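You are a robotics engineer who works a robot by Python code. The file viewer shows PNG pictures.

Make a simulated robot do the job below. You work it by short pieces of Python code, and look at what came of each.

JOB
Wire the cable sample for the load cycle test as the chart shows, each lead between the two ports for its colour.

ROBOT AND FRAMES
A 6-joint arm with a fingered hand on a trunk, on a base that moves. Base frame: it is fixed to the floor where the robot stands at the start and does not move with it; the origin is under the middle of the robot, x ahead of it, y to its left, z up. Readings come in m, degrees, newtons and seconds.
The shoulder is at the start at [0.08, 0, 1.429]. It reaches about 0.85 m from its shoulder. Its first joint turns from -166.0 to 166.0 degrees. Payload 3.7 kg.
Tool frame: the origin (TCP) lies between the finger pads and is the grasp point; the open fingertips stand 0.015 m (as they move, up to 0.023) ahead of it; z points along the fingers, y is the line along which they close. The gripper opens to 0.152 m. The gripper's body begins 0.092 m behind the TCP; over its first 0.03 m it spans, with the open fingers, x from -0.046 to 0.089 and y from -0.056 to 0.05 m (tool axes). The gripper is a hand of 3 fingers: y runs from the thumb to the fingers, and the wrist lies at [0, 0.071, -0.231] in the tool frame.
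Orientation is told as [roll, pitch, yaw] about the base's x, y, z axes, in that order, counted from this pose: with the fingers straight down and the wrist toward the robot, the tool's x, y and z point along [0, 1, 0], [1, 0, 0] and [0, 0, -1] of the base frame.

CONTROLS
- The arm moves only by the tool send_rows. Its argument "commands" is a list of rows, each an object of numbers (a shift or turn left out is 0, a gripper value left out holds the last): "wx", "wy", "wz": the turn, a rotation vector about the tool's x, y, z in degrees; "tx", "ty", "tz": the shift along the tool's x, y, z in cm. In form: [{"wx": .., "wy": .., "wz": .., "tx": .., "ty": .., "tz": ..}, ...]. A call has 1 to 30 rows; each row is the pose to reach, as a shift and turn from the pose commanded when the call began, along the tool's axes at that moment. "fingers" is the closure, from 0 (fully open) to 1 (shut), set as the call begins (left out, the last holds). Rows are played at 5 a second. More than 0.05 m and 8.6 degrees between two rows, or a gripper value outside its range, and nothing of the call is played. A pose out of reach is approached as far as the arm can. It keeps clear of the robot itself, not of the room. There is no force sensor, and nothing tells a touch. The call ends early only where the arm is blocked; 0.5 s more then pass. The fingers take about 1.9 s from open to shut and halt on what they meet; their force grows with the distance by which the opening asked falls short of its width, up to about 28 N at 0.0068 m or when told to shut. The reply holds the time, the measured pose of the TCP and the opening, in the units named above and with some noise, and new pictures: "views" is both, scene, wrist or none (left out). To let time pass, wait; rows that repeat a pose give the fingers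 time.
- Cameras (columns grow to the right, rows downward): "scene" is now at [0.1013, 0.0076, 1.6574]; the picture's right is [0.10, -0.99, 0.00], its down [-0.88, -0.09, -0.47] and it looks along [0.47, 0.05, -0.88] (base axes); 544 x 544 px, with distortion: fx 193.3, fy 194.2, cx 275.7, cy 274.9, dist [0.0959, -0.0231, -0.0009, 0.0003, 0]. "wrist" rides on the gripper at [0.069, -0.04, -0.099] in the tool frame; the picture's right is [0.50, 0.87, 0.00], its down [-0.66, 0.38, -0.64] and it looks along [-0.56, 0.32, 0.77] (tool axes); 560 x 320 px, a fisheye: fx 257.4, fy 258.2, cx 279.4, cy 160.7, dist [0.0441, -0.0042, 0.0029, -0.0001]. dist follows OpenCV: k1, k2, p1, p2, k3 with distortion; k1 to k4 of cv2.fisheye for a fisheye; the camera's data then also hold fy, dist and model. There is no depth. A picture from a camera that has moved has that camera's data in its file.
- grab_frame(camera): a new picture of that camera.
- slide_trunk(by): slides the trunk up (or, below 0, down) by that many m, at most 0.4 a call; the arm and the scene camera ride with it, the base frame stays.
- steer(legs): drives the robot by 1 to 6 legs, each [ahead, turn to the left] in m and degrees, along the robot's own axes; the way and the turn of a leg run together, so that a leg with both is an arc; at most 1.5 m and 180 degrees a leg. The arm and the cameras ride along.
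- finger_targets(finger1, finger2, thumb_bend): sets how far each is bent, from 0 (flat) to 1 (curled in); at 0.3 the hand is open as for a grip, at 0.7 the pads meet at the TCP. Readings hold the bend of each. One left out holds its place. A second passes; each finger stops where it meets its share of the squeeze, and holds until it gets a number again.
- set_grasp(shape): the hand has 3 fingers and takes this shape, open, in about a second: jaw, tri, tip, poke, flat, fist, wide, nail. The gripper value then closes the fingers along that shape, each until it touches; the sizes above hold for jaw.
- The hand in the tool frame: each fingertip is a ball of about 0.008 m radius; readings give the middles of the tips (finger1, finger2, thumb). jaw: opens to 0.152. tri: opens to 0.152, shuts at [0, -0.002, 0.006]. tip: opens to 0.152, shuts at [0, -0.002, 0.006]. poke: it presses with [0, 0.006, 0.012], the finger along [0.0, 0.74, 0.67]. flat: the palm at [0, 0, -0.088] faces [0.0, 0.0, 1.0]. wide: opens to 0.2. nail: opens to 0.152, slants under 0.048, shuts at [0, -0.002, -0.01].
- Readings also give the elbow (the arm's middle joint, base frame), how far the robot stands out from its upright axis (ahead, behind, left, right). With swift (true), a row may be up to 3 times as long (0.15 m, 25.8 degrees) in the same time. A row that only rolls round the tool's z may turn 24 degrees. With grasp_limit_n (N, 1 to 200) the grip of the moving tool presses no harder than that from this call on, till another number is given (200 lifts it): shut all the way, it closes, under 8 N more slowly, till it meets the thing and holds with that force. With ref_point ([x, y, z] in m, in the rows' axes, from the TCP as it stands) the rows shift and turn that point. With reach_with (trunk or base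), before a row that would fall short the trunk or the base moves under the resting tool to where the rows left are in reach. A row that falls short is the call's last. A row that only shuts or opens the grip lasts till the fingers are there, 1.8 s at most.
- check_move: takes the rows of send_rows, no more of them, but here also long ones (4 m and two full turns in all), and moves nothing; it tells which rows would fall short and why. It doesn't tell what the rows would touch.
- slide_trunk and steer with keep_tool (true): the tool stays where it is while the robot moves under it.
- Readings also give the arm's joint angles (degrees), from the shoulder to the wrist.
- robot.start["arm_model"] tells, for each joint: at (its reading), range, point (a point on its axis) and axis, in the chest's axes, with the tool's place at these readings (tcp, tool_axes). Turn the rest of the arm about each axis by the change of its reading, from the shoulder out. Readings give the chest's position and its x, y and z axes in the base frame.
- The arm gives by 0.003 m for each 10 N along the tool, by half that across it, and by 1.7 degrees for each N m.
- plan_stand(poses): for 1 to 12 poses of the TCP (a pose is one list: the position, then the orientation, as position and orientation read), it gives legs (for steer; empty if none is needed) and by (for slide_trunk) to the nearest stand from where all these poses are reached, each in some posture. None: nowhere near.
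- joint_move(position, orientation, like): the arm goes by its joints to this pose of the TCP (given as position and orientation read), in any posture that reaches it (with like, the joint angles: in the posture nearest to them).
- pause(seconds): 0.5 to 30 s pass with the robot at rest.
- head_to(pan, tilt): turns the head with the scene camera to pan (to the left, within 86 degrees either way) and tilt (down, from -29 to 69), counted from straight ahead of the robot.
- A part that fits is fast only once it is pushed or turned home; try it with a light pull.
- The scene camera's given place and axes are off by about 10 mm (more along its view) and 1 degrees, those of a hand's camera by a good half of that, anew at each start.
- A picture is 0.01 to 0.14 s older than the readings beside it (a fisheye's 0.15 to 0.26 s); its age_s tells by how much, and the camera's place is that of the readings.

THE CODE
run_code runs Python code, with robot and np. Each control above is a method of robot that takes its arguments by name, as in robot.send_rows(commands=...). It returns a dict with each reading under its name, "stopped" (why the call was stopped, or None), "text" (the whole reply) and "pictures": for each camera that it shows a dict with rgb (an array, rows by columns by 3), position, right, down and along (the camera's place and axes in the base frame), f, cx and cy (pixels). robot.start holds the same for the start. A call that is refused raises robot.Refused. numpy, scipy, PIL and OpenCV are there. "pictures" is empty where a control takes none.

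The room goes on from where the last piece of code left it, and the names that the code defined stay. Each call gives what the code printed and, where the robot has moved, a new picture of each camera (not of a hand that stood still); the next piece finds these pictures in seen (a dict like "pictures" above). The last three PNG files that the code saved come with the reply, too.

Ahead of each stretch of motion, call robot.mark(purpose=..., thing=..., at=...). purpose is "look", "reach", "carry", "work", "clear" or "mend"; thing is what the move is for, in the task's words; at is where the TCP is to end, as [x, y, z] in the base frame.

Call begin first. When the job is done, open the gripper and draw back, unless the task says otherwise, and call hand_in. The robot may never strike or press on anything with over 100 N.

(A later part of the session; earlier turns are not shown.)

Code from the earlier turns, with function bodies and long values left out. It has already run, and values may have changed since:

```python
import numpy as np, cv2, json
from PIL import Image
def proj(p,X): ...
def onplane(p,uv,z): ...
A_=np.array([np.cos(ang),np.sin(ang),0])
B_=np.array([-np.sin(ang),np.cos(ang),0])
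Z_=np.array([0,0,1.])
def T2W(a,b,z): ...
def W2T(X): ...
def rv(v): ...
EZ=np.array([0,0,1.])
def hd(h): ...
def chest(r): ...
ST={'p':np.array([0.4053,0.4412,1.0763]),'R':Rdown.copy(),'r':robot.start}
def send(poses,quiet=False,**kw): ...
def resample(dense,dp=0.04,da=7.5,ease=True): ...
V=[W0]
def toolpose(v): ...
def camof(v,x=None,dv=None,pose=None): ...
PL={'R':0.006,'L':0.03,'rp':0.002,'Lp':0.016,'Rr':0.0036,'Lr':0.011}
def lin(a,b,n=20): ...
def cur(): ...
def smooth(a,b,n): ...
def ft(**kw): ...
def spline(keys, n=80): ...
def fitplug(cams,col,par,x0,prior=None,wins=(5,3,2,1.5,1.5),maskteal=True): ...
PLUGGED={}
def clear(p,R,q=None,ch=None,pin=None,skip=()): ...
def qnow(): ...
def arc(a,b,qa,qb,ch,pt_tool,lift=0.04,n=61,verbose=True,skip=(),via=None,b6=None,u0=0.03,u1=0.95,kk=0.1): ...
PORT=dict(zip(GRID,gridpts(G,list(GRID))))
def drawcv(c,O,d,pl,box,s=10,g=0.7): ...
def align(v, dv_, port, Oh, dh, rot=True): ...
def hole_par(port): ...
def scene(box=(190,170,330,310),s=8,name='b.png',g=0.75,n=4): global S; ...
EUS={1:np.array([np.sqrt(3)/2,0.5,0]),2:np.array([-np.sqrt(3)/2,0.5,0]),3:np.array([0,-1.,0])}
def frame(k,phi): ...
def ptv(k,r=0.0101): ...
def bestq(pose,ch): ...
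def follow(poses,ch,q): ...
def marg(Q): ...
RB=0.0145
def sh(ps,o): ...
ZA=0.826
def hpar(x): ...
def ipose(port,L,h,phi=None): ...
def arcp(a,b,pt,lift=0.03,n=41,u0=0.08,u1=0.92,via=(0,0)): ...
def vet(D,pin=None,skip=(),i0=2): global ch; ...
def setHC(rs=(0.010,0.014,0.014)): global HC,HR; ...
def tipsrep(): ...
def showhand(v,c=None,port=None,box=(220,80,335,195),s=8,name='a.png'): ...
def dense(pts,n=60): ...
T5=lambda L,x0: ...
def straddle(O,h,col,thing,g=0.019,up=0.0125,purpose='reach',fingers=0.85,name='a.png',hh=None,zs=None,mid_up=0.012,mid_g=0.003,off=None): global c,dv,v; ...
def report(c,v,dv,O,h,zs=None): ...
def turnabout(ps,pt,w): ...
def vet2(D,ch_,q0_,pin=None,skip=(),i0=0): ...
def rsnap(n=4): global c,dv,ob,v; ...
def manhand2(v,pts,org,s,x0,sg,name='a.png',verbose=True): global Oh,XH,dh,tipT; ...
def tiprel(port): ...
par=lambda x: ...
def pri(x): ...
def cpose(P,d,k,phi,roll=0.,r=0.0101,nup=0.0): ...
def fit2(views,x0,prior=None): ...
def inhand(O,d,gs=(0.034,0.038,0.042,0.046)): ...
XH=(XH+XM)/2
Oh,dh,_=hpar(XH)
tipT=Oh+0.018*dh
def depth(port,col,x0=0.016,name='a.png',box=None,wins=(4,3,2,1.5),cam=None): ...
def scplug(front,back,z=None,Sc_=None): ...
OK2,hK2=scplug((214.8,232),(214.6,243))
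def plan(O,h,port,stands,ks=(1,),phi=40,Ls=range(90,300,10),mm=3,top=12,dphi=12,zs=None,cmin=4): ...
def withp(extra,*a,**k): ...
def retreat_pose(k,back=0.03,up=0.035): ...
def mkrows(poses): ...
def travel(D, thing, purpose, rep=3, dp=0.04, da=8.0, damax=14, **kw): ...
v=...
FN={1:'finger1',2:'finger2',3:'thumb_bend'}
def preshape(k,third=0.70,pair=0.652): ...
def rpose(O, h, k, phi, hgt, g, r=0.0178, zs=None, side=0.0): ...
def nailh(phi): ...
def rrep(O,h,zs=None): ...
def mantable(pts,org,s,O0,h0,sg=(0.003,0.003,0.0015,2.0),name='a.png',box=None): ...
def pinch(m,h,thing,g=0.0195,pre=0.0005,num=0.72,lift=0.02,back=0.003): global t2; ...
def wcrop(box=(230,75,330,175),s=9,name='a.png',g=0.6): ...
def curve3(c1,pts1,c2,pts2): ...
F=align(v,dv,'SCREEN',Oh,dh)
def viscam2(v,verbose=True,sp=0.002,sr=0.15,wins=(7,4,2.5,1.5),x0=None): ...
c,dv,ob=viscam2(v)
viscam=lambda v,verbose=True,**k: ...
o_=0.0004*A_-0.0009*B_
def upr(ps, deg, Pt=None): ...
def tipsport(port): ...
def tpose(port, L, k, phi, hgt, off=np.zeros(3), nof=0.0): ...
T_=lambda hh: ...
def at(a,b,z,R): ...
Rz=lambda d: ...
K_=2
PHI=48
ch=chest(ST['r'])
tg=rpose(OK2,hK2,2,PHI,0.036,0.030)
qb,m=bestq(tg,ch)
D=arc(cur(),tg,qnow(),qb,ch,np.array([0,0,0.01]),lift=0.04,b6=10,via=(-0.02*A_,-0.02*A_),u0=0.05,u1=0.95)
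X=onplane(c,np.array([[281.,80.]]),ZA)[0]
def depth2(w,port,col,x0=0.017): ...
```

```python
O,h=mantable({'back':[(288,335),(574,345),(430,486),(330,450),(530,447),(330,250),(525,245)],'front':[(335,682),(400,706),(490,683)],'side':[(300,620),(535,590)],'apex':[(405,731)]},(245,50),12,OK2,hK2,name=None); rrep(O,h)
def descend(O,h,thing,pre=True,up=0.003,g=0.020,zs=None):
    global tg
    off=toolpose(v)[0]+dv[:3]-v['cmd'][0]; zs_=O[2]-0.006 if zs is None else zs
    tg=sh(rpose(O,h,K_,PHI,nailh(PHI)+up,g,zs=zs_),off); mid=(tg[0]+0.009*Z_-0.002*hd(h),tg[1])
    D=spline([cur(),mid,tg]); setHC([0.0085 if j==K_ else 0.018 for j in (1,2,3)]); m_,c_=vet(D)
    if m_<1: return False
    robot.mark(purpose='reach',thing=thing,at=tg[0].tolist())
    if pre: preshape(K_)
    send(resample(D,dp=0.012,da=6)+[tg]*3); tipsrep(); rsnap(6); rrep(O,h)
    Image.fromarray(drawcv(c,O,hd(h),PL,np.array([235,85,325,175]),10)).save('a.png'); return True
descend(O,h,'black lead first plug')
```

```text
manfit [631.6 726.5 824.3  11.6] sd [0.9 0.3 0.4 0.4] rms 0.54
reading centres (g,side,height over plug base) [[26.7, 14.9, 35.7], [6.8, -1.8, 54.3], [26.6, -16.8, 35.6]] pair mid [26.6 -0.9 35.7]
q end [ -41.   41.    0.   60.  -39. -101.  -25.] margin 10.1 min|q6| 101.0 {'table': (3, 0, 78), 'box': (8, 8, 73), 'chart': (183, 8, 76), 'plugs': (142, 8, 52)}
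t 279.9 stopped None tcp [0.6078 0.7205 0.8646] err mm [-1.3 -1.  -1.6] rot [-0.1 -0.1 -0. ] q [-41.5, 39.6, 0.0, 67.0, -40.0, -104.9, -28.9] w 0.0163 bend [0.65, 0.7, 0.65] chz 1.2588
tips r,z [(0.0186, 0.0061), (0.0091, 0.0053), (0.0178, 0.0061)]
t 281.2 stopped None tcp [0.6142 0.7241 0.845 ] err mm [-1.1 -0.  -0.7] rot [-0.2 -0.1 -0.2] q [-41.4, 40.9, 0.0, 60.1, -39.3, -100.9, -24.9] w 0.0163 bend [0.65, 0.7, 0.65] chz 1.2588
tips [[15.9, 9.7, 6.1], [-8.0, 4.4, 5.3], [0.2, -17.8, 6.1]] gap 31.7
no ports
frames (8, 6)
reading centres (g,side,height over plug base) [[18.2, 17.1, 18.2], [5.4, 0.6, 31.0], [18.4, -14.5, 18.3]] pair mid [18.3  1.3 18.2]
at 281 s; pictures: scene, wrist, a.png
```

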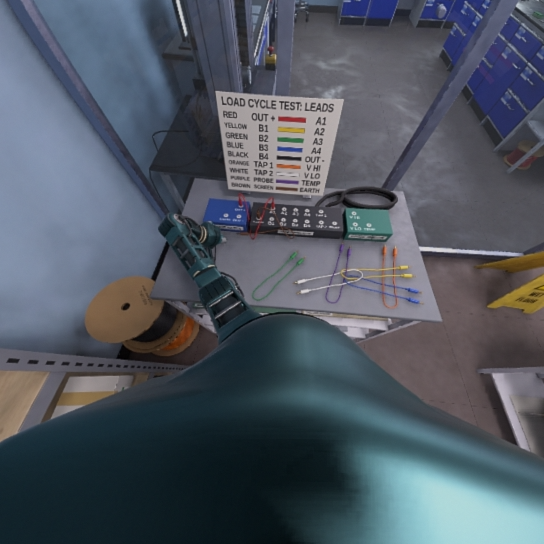

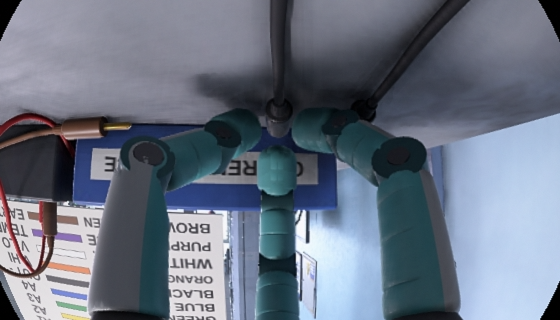

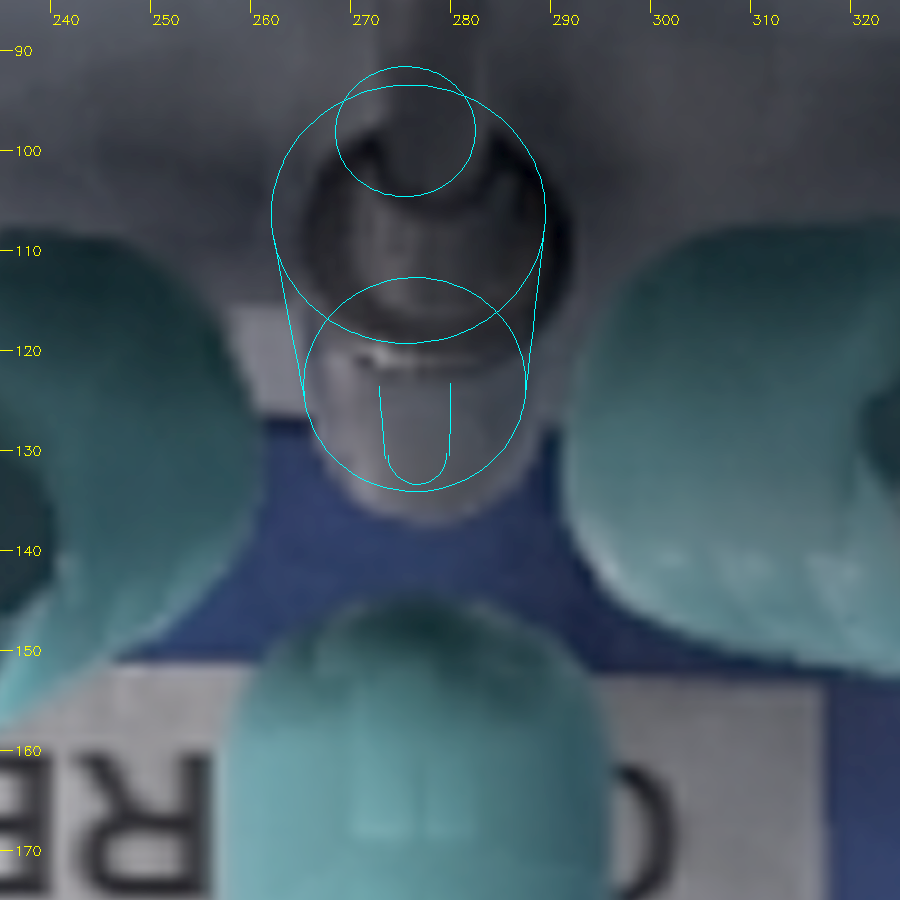

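```python
O,h=mantable({'back':[(300,240),(573,245),(435,372),(345,343),(525,345),(338,160),(532,160)],'front':[(340,482),(430,524),(520,480)],'side':[(313,420),(545,420)]},(235,85),10,O,h,name='b.png'); m=rrep(O,h)
if abs(m[0]-0.02)<0.005 and 0.013<m[2]<0.019: pinch(m,h,'black lead first plug',back=0.006); wcrop()
```

```text
manfit [631.5 727.4 825.9  10.7] sd [0.9 0.2 0.3 0.3] rms 0.34
reading centres (g,side,height over plug base) [[18.5, 16.0, 16.6], [5.5, -0.3, 29.3], [18.2, -15.6, 16.6]] pair mid [18.4  0.2 16.6]
t 282.3 stopped None tcp [0.6143 0.7227 0.8402] err mm [ 0.  -1.1 -0.6] rot [-0.3 -0.2 -0.3] q [-41.4, 40.7, 0.0, 59.4, -39.2, -100.2, -24.5] w 0.0145 bend [0.65, 0.7, 0.66] chz 1.2589
tips [[14.6, 9.4, 6.5], [-8.0, 4.4, 5.3], [-0.4, -17.7, 6.1]] gap 31.0
t 283.4 stopped None tcp [0.614  0.723  0.8408] err mm [-0.3 -0.8 -0. ] rot [-0.3 -0.2 -0.3] q [-41.4, 40.7, 0.0, 59.6, -39.2, -100.3, -24.5] w 0.0063 bend [0.68, 0.7, 0.7] chz 1.2586
tips r,z [(0.0113, 0.0079), (0.0091, 0.0053), (0.0128, 0.0086)]
tips [[9.6, 6.0, 7.9], [-8.0, 4.4, 5.3], [0.4, -12.8, 8.6]] gap 20.9
t 284.5 stopped None tcp [0.6087 0.7215 0.8611] err mm [ 0.3 -1.1  0.3] rot [-0.2 -0.1 -0.1] q [-41.6, 40.0, 0.0, 65.4, -39.9, -104.4, -27.7] w 0.0059 bend [0.69, 0.7, 0.7] chz 1.2592
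tips [[9.3, 5.1, 7.1], [-8.0, 4.4, 5.3], [0.4, -12.8, 8.6]] gap 20.0
no ports
frames (9, 2)
at 285 s; pictures: scene, wrist, b.png, a.png
```

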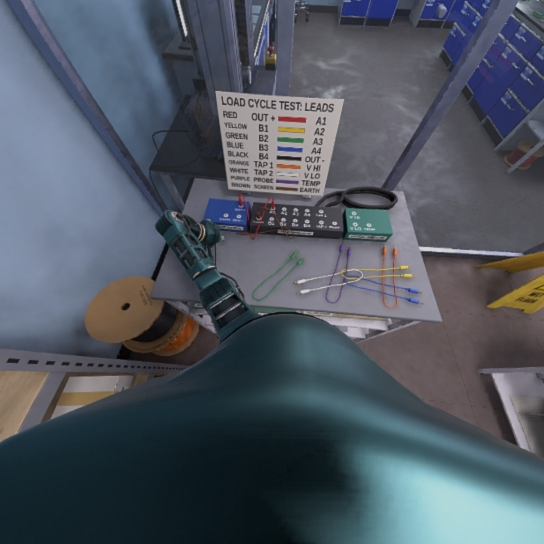

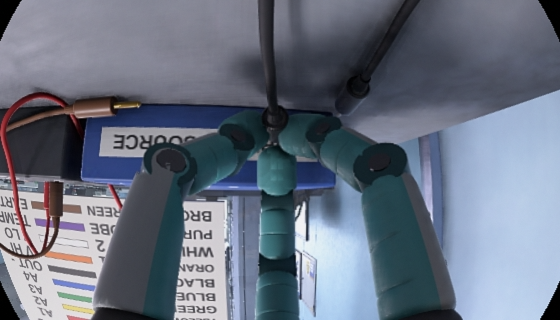

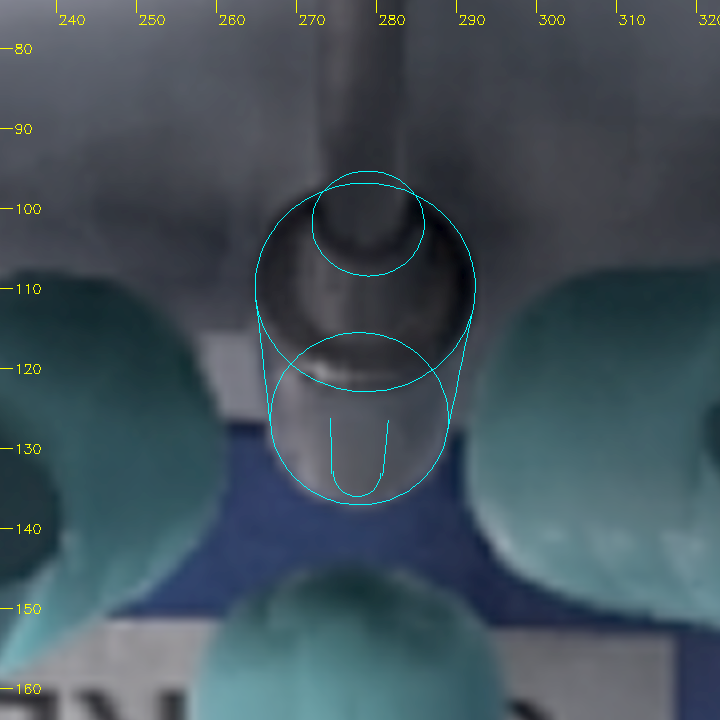

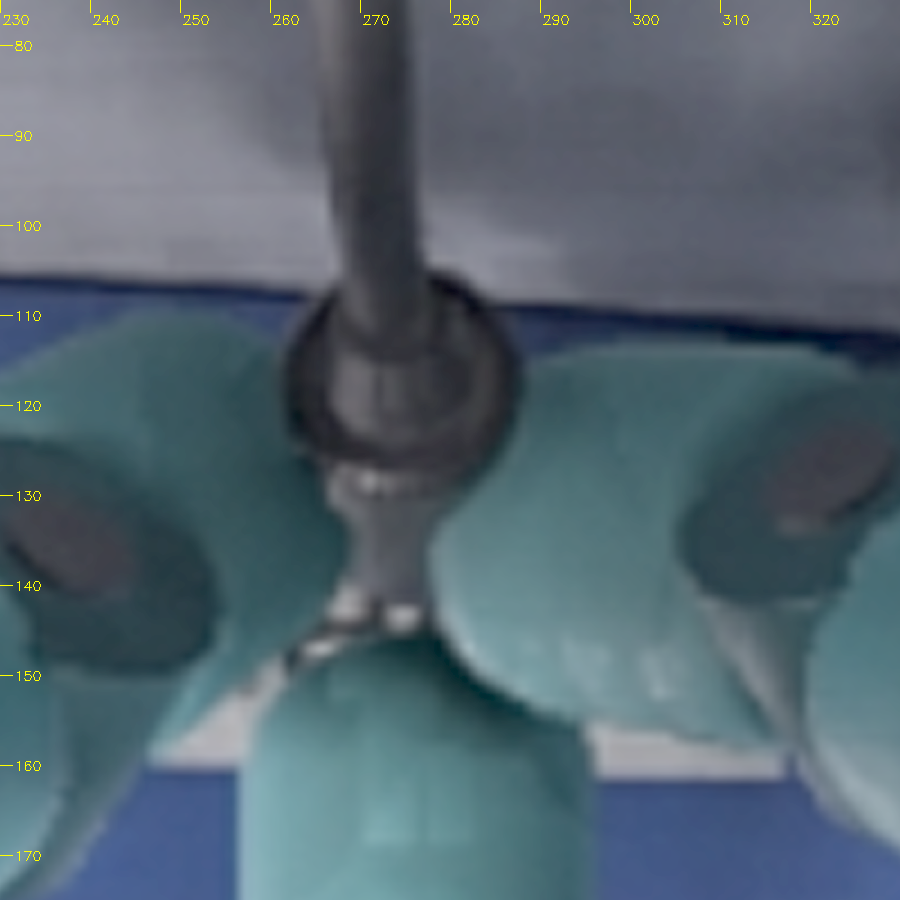

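```python
pts={'back':[(283,385),(523,390),(400,502),(315,468),(488,468),(315,308),(485,305)],'front':[(412,603),(360,590)]}
manhand2(v,pts,(230,75),9,(0,-0.005,0.018,0.0,0.0),(0.002,0.002,0.001,0.01,0.0015),name=None)
setHC((0.012,0.009,0.013)); pt=ptv(2,RB); LL=131; port='OUT-'
off=0.001*A_+0.0015*B_
b=sh(ipose(port,LL,0.012),off); D=arcp(cur(),b,pt,lift=0.04,n=61,u0=0.08,u1=0.85,via=(0.025*Z_-0.02*A_,0*B_)); m_,c_=vet(D,pin=tipT)
vet([sh(ipose(port,LL,-0.011),off),tpose(port,LL,2,38,0.048),tpose(port,LL,2,38,0.03)],i0=0)
if m_>2 and c_>4 and travel(D,'black lead first plug to OUT-','carry',dp=0.028,da=7.5,rep=4):
    tipsrep(); rsnap(5); showhand(v,c,port,box=(235,85,325,175),s=10); tiprel(port)
```

```text
manfit [-1.3 -5.4 18.6 -1.6  0.2  1.7] sd [0.2 0.2 0.8 0.5 0.9 0.5] rms 0.13
q end [ -38.   45.    0.   56.  -62.  -58. -156.] margin 5.4 min|q6| 58.0 {'table': (33, 24, 2), 'box': (4, 24, 2), 'chart': (108, 16, 60), 'plugs': (44, 12, 60)}
q end [ -35.   47.    0.   54.  -52.  -57. -158.] margin 10.6 min|q6| 55.0 {'table': (53, 8, 0), 'box': (0, 8, 0), 'chart': (95, 16, 1), 'plugs': (27, 14, 2)}
at 285 s; pictures: none, as the robot has not moved
```

```python
print([ (W2T(p+R@tipT)*1000).round().astype(int).tolist() for p,R in D[::5]])
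if travel(D,'black lead first plug to OUT-','carry',dp=0.028,da=7.5,rep=4):
    tipsrep(); rsnap(5); showhand(v,c,port,box=(235,85,325,175),s=10); tiprel(port)
```

```text
[[645, 729, 841], [644, 726, 873], [644, 724, 894], [646, 720, 909], [650, 713, 918], [655, 703, 923], [660, 691, 924], [666, 678, 921], [673, 664, 917], [679, 650, 910], [684, 637, 903], [690, 630, 895], [693, 626, 885]]
t 289.8 stopped None tcp [0.679  0.6377 0.922 ] err mm [-1.3 -1.7 -0.7] rot [ 0.2 -0.2  0.1] q [-37.9, 44.1, 0.0, 56.9, -61.8, -57.6, -156.0] w 0.0054 bend [0.69, 0.7, 0.7] chz 1.2592
tips [[9.3, 5.1, 7.1], [-8.0, 4.4, 5.3], [0.4, -12.8, 8.6]] gap 20.0
rings {'SCREEN': 22, 'B1': 23, 'EARTH': 36, 'OUT+': 25} dv [-0.2  0.6  1.2] [ 0.11 -0.07  0.13] med 0.11 actual-cmd [-1.1  0.7 -0.3]
frames (5, 5)
tip rel port [-1.9 -0.6 11.7] tilt deg [0.3 0.2]
at 290 s; pictures: scene, wrist, a.png
```

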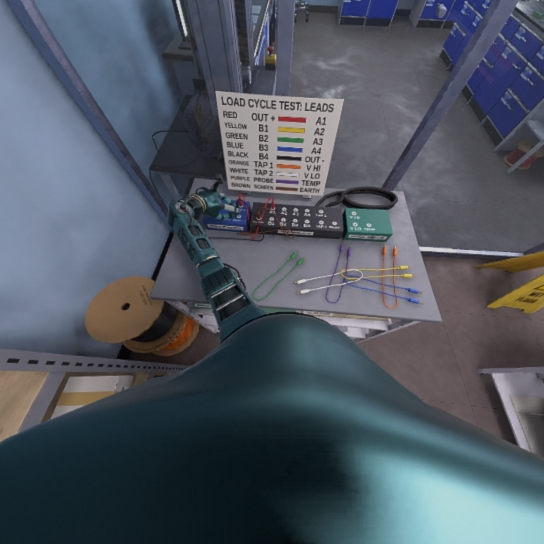

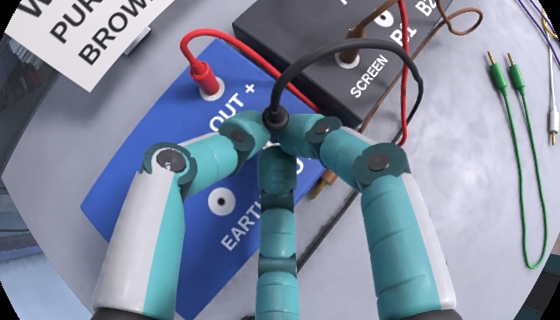

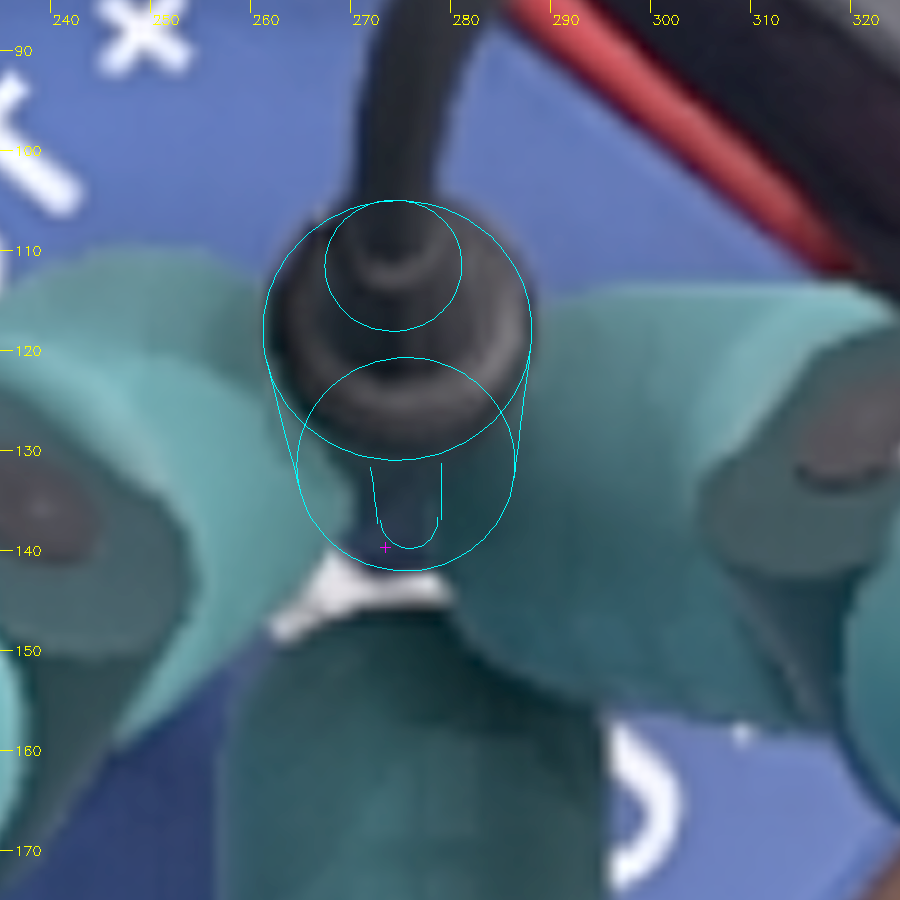

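```python
def acmd(): return toolpose(v)[0]+dv[:3]-v['cmd'][0]
def tipnow(port):
    p,R=toolpose(v); R=rv(dv[3:])@R; return p+dv[:3]+R@(Oh+0.018*dh)-PORT[port]
def enter(port,thing,up=7,hmid=-0.0055,hend=-0.014):
    global F,o_,off
    F=align(v,dv,port,Oh,dh); a0=acmd(); h0=tipnow(port)[2]; m_,c_=vet([F(0.006),F(0.002),F(-0.005),upr(F(-0.011),up)],i0=0)
    if m_<1: return False
    robot.mark(purpose='carry',thing=thing,at=F(-0.011)[0].tolist())
    send([F(x_) for x_ in (min(h0,0.008),0.004,0.001,-0.0025,hmid,hmid,hmid)]); tipsrep(); rsnap(4); tiprel(port); t=tipnow(port); lag=(acmd()-a0)[2]; print('lag',round(lag*1000,1))
    showhand(v,c,port,box=(235,85,325,175),s=10,name='b.png')
    if t[2]>-0.0022 or np.hypot(*t[:2])>0.0028: print('not sure it is in'); return False
    o_=-0.7*np.r_[t[:2],0]; off=acmd(); D=[upr(F(-0.0085,o_),up/3),upr(F(-0.0115,o_),up*2/3),upr(F(hend,o_),up)]
    send(D+[D[-1]]*2); tipsrep(); rsnap(4); tiprel(port); tipsport(port); print('lag',round((acmd()-a0)[2]*1000,1))
    Image.fromarray(drawcv(c,PORT[port]+0.007*Z_,-Z_,PL,np.array([235,85,325,175]),10)).save('a.png'); return True
pts={'back':[(265,318),(535,318),(400,448),(305,412),(495,412),(305,230),(492,225)],'front':[(405,574),(345,557)]}
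manhand2(v,pts,(235,85),10,XH*[1,1,1,1,0],(0.002,0.002,0.0008,0.01,0.0015),name=None); tiprel(port)
enter(port,'black lead first plug into OUT-')
```

```text
manfit [-1.2 -5.6 18.5 -0.2 -0.1  1.7] sd [0.2 0.2 0.7 0.5 0.9 0.5] rms 0.05
tip rel port [-2.3  0.  11.9] tilt deg [-0.4  1.5]
q end [ -36.   46.    0.   53.  -56.  -57. -155.] margin 16.6 min|q6| 56.0 {'table': (58, 8, 3), 'box': (5, 8, 2), 'chart': (103, 16, 3), 'plugs': (36, 14, 3)}
t 291.3 stopped None tcp [0.6823 0.6394 0.9061] err mm [-0.  -1.   1.2] rot [-0.1 -0.1 -0.1] q [-38.2, 45.2, 0.0, 50.4, -66.0, -55.6, -151.0] w 0.0054 bend [0.69, 0.7, 0.7] chz 1.2589
tips [[9.3, 5.1, 7.1], [-8.0, 4.4, 5.3], [0.4, -12.8, 8.6]] gap 20.0
rings {'SCREEN': 20, 'B1': 24, 'OUT-': 3, 'EARTH': 36, 'OUT+': 26} dv [-1.2  2.3  1.6] [ 0.17 -0.08 -0.02] med 0.14 actual-cmd [-1.1  0.9  2.2]
frames (4, 4)
tip rel port [-0.1  0.2 -3.1] tilt deg [-0.2  0.1]
lag 2.5
t 292.4 stopped None tcp [0.6834 0.6395 0.9004] err mm [ 0.9 -0.6  1.7] rot [-0.3 -0.3  0.1] q [-36.4, 45.5, 0.0, 53.4, -56.7, -56.5, -155.5] w 0.0054 bend [0.69, 0.7, 0.7] chz 1.2589
tips [[9.3, 5.1, 7.1], [-8.0, 4.4, 5.3], [0.4, -12.8, 8.6]] gap 20.0
rings {'SCREEN': 17, 'B1': 6, 'EARTH': 34, 'OUT+': 25} dv [-0.4  1.3  1.4] [ 0.05 -0.01  0.07] med 0.1 actual-cmd [-0.5  1.2  4.2]
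frames (9, 2)
tip rel port [-2.2  3.4 -9.2] tilt deg [-4.5  4.9]
tip centres rel port [[-13.5, 0.9, 28.2], [-14.6, 16.2, 19.8], [2.8, 12.6, 27.8]] pair mid [-5.4  6.8 28. ]
lag 4.4
at 292 s; pictures: scene, wrist, b.png, a.png
```

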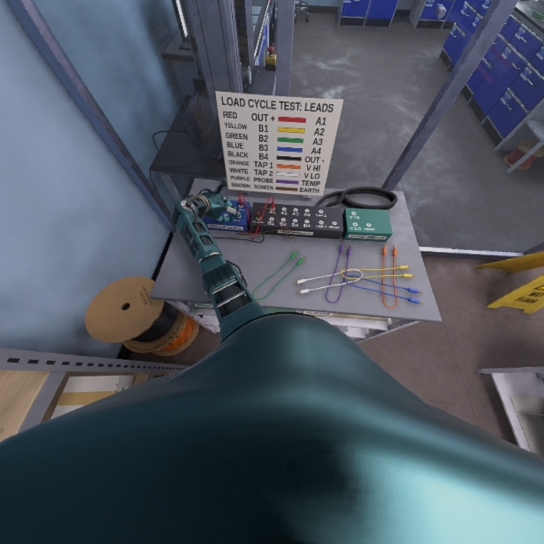

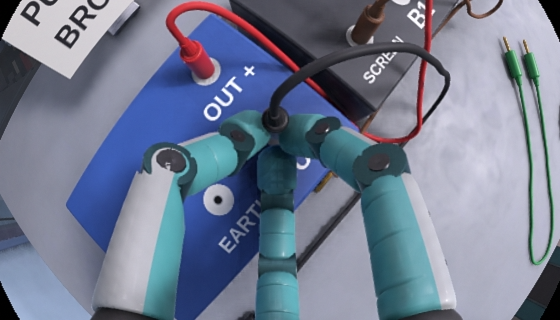

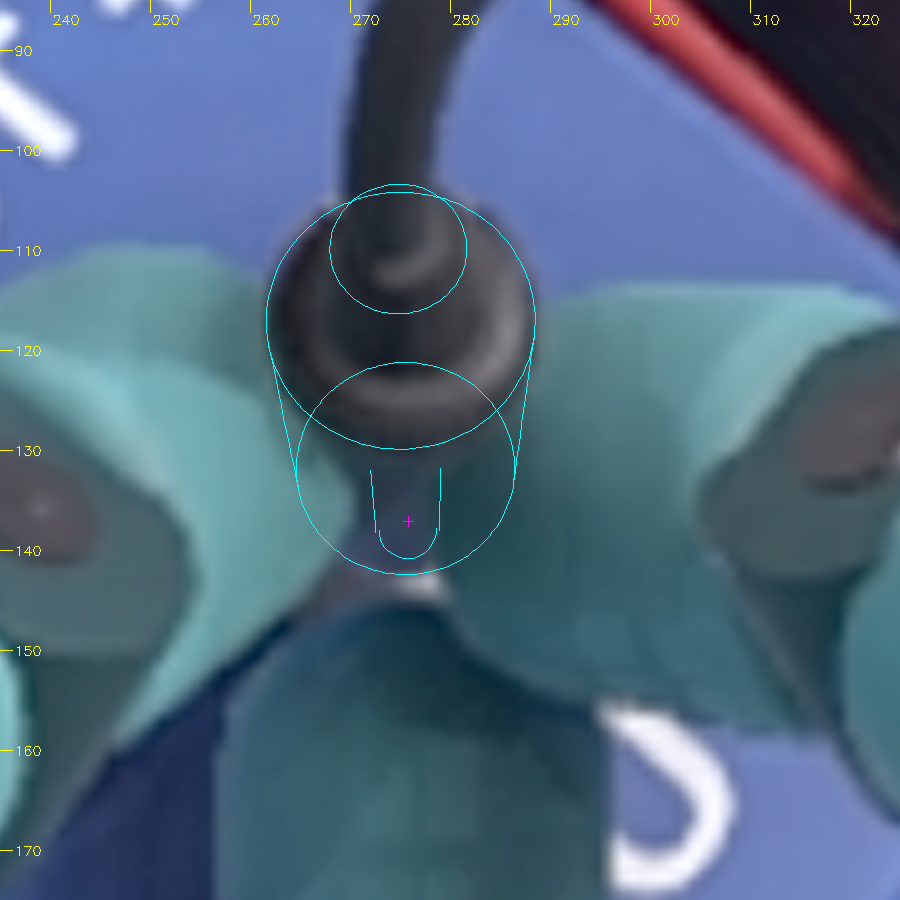

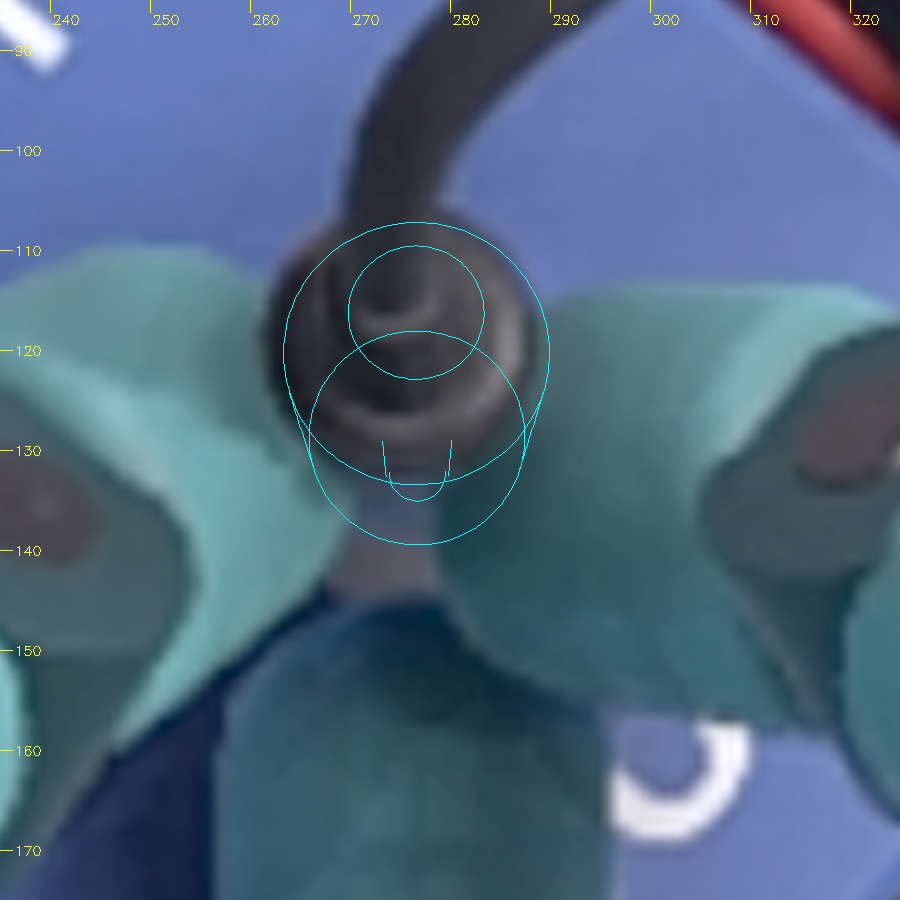

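```python
def regrip(port,thing,phi=38,extra=0.002,nof=0.0040):
    global T_,off
    off=acmd(); off[2]=0.0003
    T_=lambda hh,o=np.zeros(3):tpose(port,LL,K_,phi,hh,off+o,nof=nof)
    setHC((0.018,0.018,0.018)); p_,R_=cur(); m1=lin(cur(),T_(0.048),4)[1]; m1=(m1[0]+0.002*Z_,m1[1]); m_,c_=vet([m1,T_(0.048),T_(0.036)],i0=0)
    if m_<1: return False
    if extra: send([(p_-extra*Z_,R_)]*2,quiet=True)
    robot.mark(purpose='reach',thing='top of '+thing,at=T_(0.048)[0].tolist())
    send([(p_,R_),m1,T_(0.043),T_(0.048),T_(0.048),T_(0.048)],fingers=0.865); rsnap(4); tipsport(port)
    e=acmd()-off; e[2]=0; print('offset error',(W2T(e)*1000).round(1)); off=off+e
    u=proj(c,PORT[port]+0.03*Z_)[0].round().astype(int); Image.fromarray(drawcv(c,PORT[port]+0.007*Z_,-Z_,PL,np.array([u[0]-45,u[1]-50,u[0]+45,u[1]+40]),8)).save('b.png'); return np.linalg.norm(e)
def pairgap():
    t_=np.array(ST['r']['fingertips']); ab=[i for i in range(3) if i!=K_-1]; return np.linalg.norm(t_[ab[0]]-t_[ab[1]])
def pairh(port):
    p,R=toolpose(v); t_=np.array(v['r']['fingertips']); return (p+dv[:3]+t_[[i for i in range(3) if i!=K_-1]].mean(0)@R.T-PORT[port])[2]
def press(port,thing,col,fix=False,hp=0.0285,close=True):
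    robot.mark(purpose='work',thing='press '+thing+' home',at=T_(hp)[0].tolist())
    if fix: send([T_(0.048)]*2,quiet=True)
    if close:
        ft(**{FN[j]:0.705 for j in (1,2,3) if j!=K_}); tipsrep()
        if pairgap()<0.0155: print('cable not between the pads'); rsnap(3); wcrop(); return False
    send([T_(x_) for x_ in (0.044,0.040,0.036,0.032,hp,hp,hp,hp)]); tipsrep(); rsnap(4); tipsport(port); wcrop(); hh=pairh(port)
    if not 0.0355<hh<0.0388: print('height not as at home',hh); return False
    robot.mark(purpose='work',thing='light pull on '+thing,at=T_(0.0415)[0].tolist())
    send([T_(0.036),T_(hh+0.004),T_(hh+0.004),T_(hh+0.004)]); tipsrep(); rsnap(4); tipsport(port); print('rose by',round((pairh(port)-hh)*1000,1)); PLUGGED[port]=col; return True
e=regrip(port,'black plug in OUT-')
```

```text
q end [ -35.   46.    0.   56.  -51.  -58. -159.] margin 10.6 min|q6| 58.0 {'table': (60, 8, 0), 'box': (6, 8, 0), 'chart': (95, 16, 1), 'plugs': (29, 14, 2)}
t 294.4 stopped None tcp [0.6867 0.6336 0.9226] err mm [-0.2 -2.2 -0.5] rot [-0.1 -0.2  0. ] q [-34.7, 46.2, 0.0, 58.8, -50.0, -59.3, -161.7] w 0.0207 bend [0.64, 0.65, 0.65] chz 1.2583
rings {'SCREEN': 25, 'B1': 15, 'OUT-': 23, 'EARTH': 36, 'OUT+': 25} dv [0.6 2.2 0.3] [ 0.06 -0.02  0.04] med 0.11 actual-cmd [0.4 0.7 0.6]
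frames (4, 4)
tip centres rel port [[-12.5, -11.5, 52.2], [-13.9, 17.3, 34.9], [12.7, 11.3, 52.0]] pair mid [ 0.1 -0.1 52.1]
offset error [ 1.  -0.5  0. ]
at 294 s; pictures: scene, wrist, b.png
```

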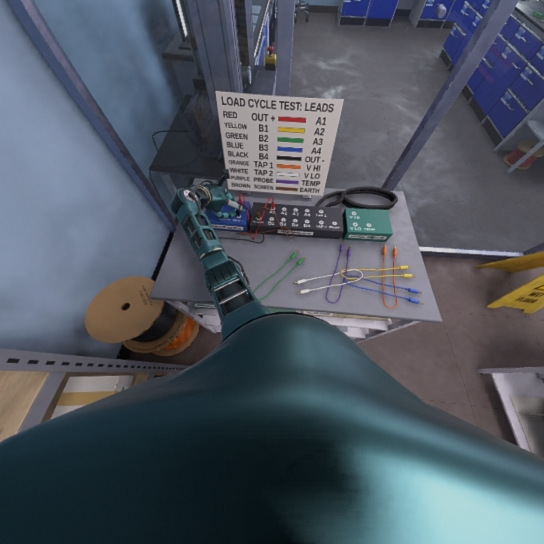

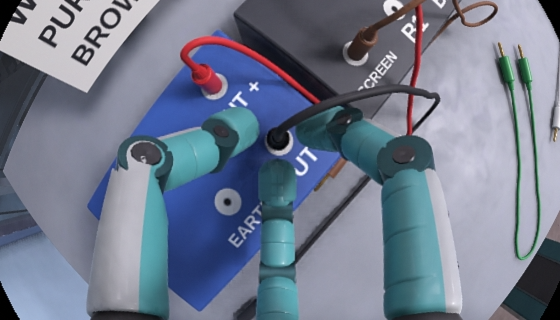

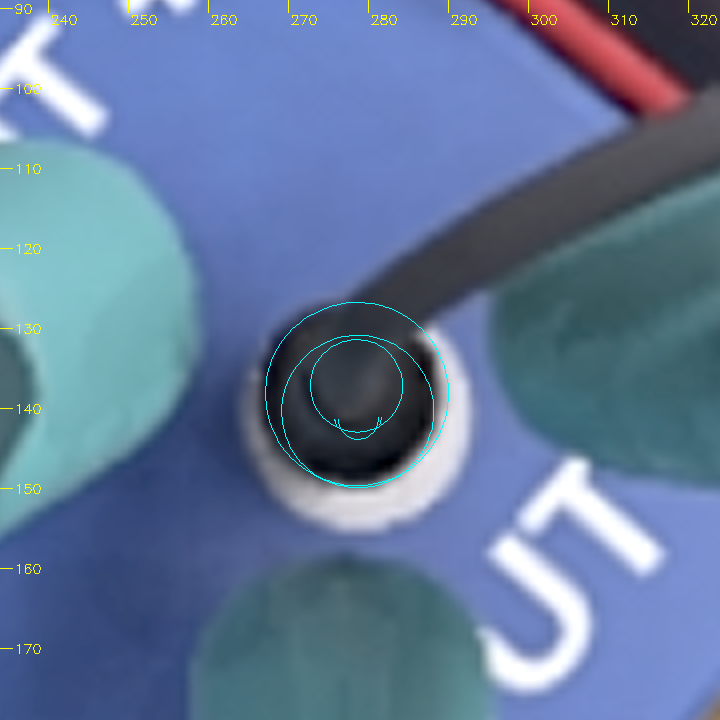

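```python
print(press(port,'black plug in OUT-','black')); scene((190,180,330,310),8,'b.png',n=6)
```

```text
t 295.6 stopped None tcp [0.6867 0.6333 0.9225] err mm [-0.2 -2.4 -0.6] rot [-0.1 -0.2  0. ] q [-34.7, 46.2, 0.0, 58.8, -50.0, -59.3, -161.8] w 0.0021 bend [0.69, 0.65, 0.69] chz 1.2582
tips r,z [(0.01, 0.0065), (0.0183, 0.0057), (0.0101, 0.0063)]
tips [[8.9, 4.5, 6.5], [-16.1, 8.8, 5.7], [-0.2, -10.1, 6.3]] gap 17.2
t 297.7 stopped None tcp [0.6871 0.636  0.9102] err mm [ 1.2 -0.2  6.6] rot [-0.4 -0.8  0.3] q [-35.0, 45.9, 0.0, 56.1, -52.2, -57.2, -158.7] w 0.0034 bend [0.68, 0.65, 0.7] chz 1.2589
tips [[10.0, 6.4, 6.6], [-16.1, 8.8, 5.7], [-0.5, -10.2, 7.3]] gap 19.7
rings {'SCREEN': 25, 'B1': 12, 'OUT-': 10, 'EARTH': 36, 'OUT+': 25} dv [1.3 1.1 0. ] [ 0.04 -0.01 -0.02] med 0.11 actual-cmd [0.9 1.  7.6]
frames (4, 4)
tip centres rel port [[-9.9, -3.7, 36.3], [-14.2, 18.0, 22.2], [4.7, 9.4, 35.5]] pair mid [-2.6  2.8 35.9]
t 299.2 stopped None tcp [0.6865 0.635  0.9126] err mm [ 0.6 -1.2 -2.4] rot [ 0.  -0.1  0.2] q [-34.8, 45.8, 0.0, 57.7, -50.5, -58.5, -160.5] w 0.0023 bend [0.68, 0.65, 0.7] chz 1.2581
tips [[10.2, 5.9, 7.6], [-16.1, 8.8, 5.7], [0.0, -8.9, 7.2]] gap 18.0
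rings {'SCREEN': 26, 'B1': 11, 'OUT-': 9, 'EARTH': 35, 'OUT+': 25} dv [0.6 1.8 2. ] [ 0.04 -0.04  0.03] med 0.12 actual-cmd [ 0.9  1.  -0.6]
frames (8, 4)
tip centres rel port [[-9.1, -4.2, 39.0], [-14.5, 18.0, 25.6], [3.5, 8.6, 38.5]] pair mid [-2.8  2.2 38.7]
rose by 2.8
True
at 299 s; pictures: scene, wrist, a.png, b.png
```

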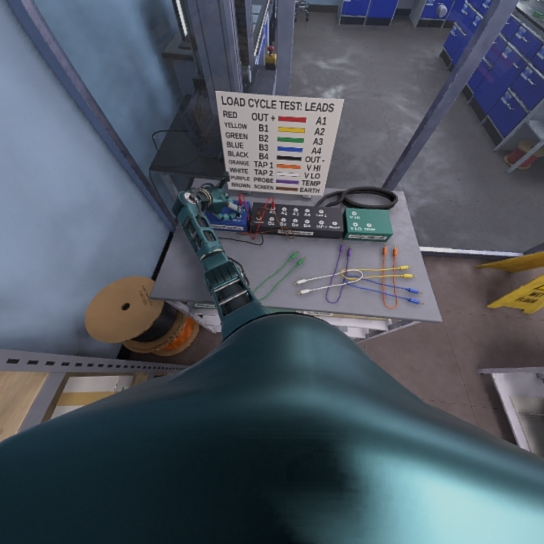

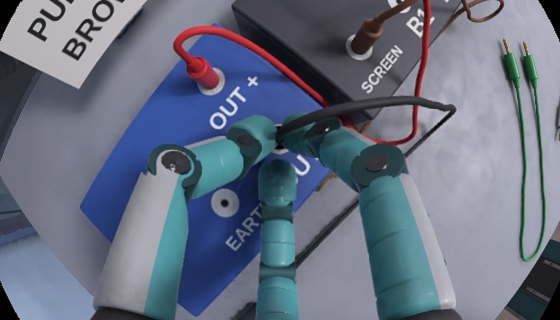

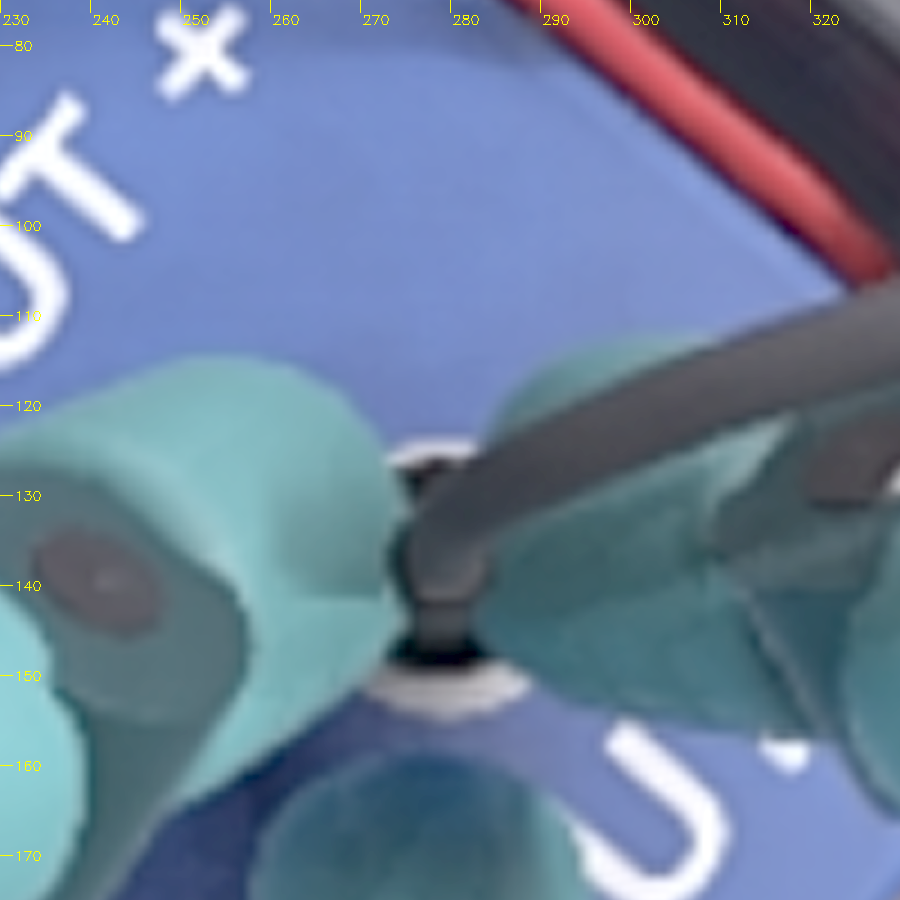

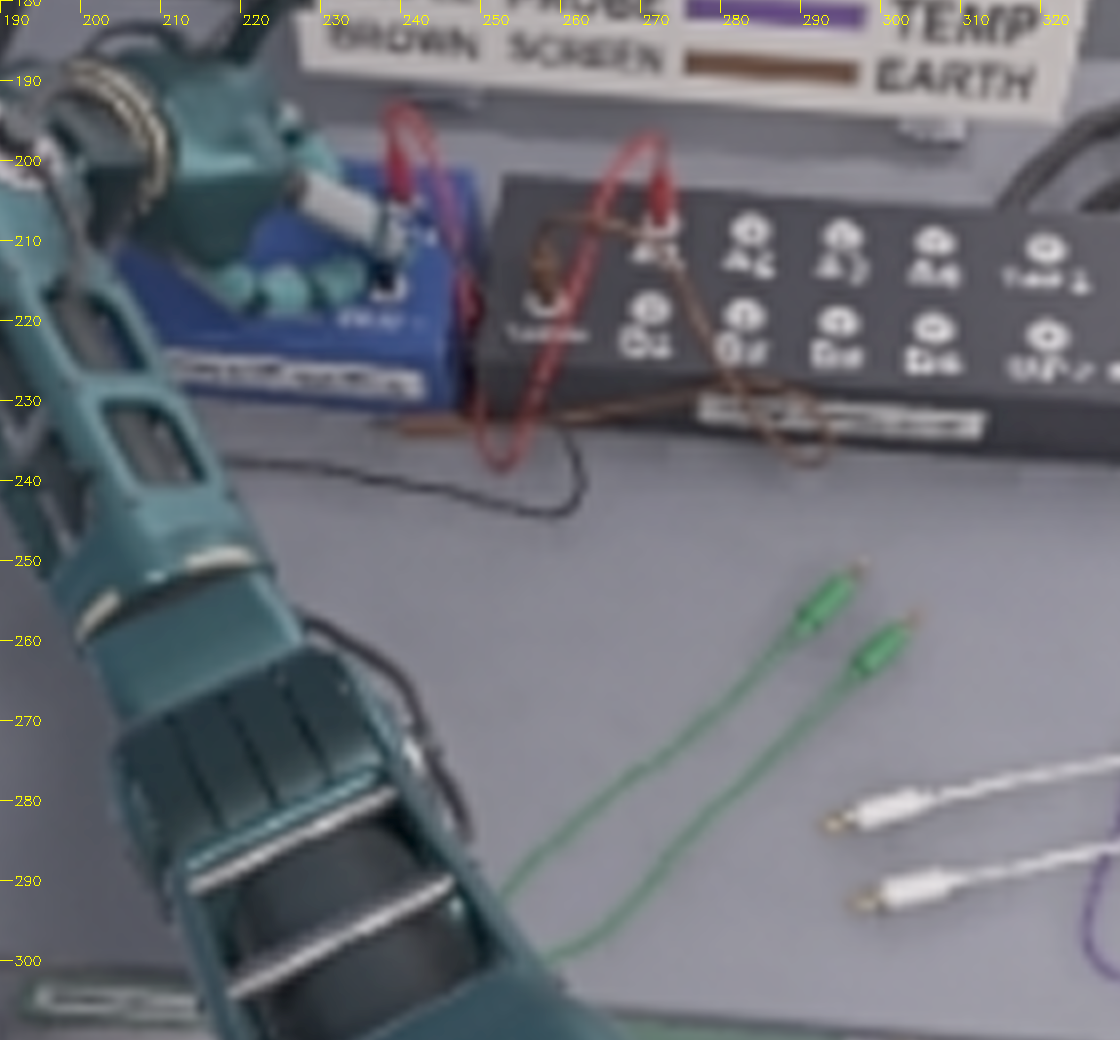

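```python
rt=retreat_pose(2,back=0.03,up=0.025); ch=chest(ST['r']); setHC((0.018,0.018,0.018))
PL_=T2W(0.626,0.393,0.862); K_=2; PHI=55
def vpose(P,d,k,phi,r=0.0098,roll=0.):
    # closed pads (as seen) on P, approach direction d
    d=d/np.linalg.norm(d); n=Z_-d*d[2]; n/=np.linalg.norm(n); n=rv(np.radians(roll)*d)@n; R=np.array([np.cross(n,d),n,d]).T@frame(k,phi).T
    return P-R@(-(r+0.0023)/2*EUS[k]+0.011*EZ),R
g_=vpose(PL_,hd(48),2,PHI); print(bestq(g_,ch),clear(*g_))
tg=(g_[0]-0.035*hd(48)+0.012*Z_,g_[1]); qa=follow([rt],ch,qnow())[0]; qb=bestq(tg,ch)[0]
D=arc(rt,tg,qa,qb,ch,np.array([0,0,0.01]),lift=0.04,b6=0,via=(-0.06*A_,-0.03*A_),u0=0.05,u1=0.9); vet(lin(cur(),rt,5)+D,skip=('OUT-',))
print([ (W2T(p)*1000).round().astype(int).tolist() for p,R in D[::6]])
```

```text
(array([   8.5076,   26.8723,    0.    ,   96.4671,   -9.1743,  -88.6343, -108.4807]), np.float64(26.36567188467822)) {'table': (32, 0), 'box': (2, 6), 'chart': (172, 8), 'plugs': (120, 8)}
q end [  13.   25.    0.  103.   -7.  -92. -112.] margin 6 min|q6| 65.0 max dq 1.8 {'table': (44, 12, 60), 'box': (27, 14, 60), 'chart': (115, 16, 0), 'plugs': (29, 12, 0)}
q end [  13.   25.    0.  103.   -7.  -92. -112.] margin 6.4 min|q6| 59.0 {'table': (44, 12, 65), 'box': (26, 6, 2), 'chart': (105, 16, 2), 'plugs': (47, 12, 2)}
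[[666, 659, 940], [648, 645, 951], [633, 620, 960], [620, 588, 965], [610, 551, 967], [602, 512, 965], [597, 472, 959], [594, 436, 948], [594, 404, 932], [596, 380, 912], [602, 366, 886]]
at 299 s; pictures: none, as the robot has not moved
```

```python
robot.mark(purpose='clear',thing='black plug in OUT-',at=rt[0].tolist())
send(smooth(cur(),rt,3),fingers=0.85,quiet=True)
if travel(D,'brown lead loop','reach'):
    rsnap(6); scene((170,180,330,310),7,'b.png',n=8); wcrop((200,20,360,170),6,'a.png',0.7)
```

```text
t 304.7 stopped None tcp [0.6005 0.3654 0.885 ] err mm [-1.2 -0.6 -1.5] rot [ 0.  -0.3  0. ] q [12.8, 24.7, 0.0, 102.5, -6.7, -91.8, -112.4] w 0.0234 bend [0.64, 0.64, 0.64] chz 1.2581
rings {'B2': 17, 'B3': 6, 'TAP2': 35, 'A2': 25, 'TAP1': 27} dv [ 1.  -3.1  0.5] [ 0.35 -0.08 -0.02] med 0.16 actual-cmd [ 0.2 -3.4  0.6]
frames (8, 6)
at 305 s; pictures: scene, wrist, b.png, a.png
```

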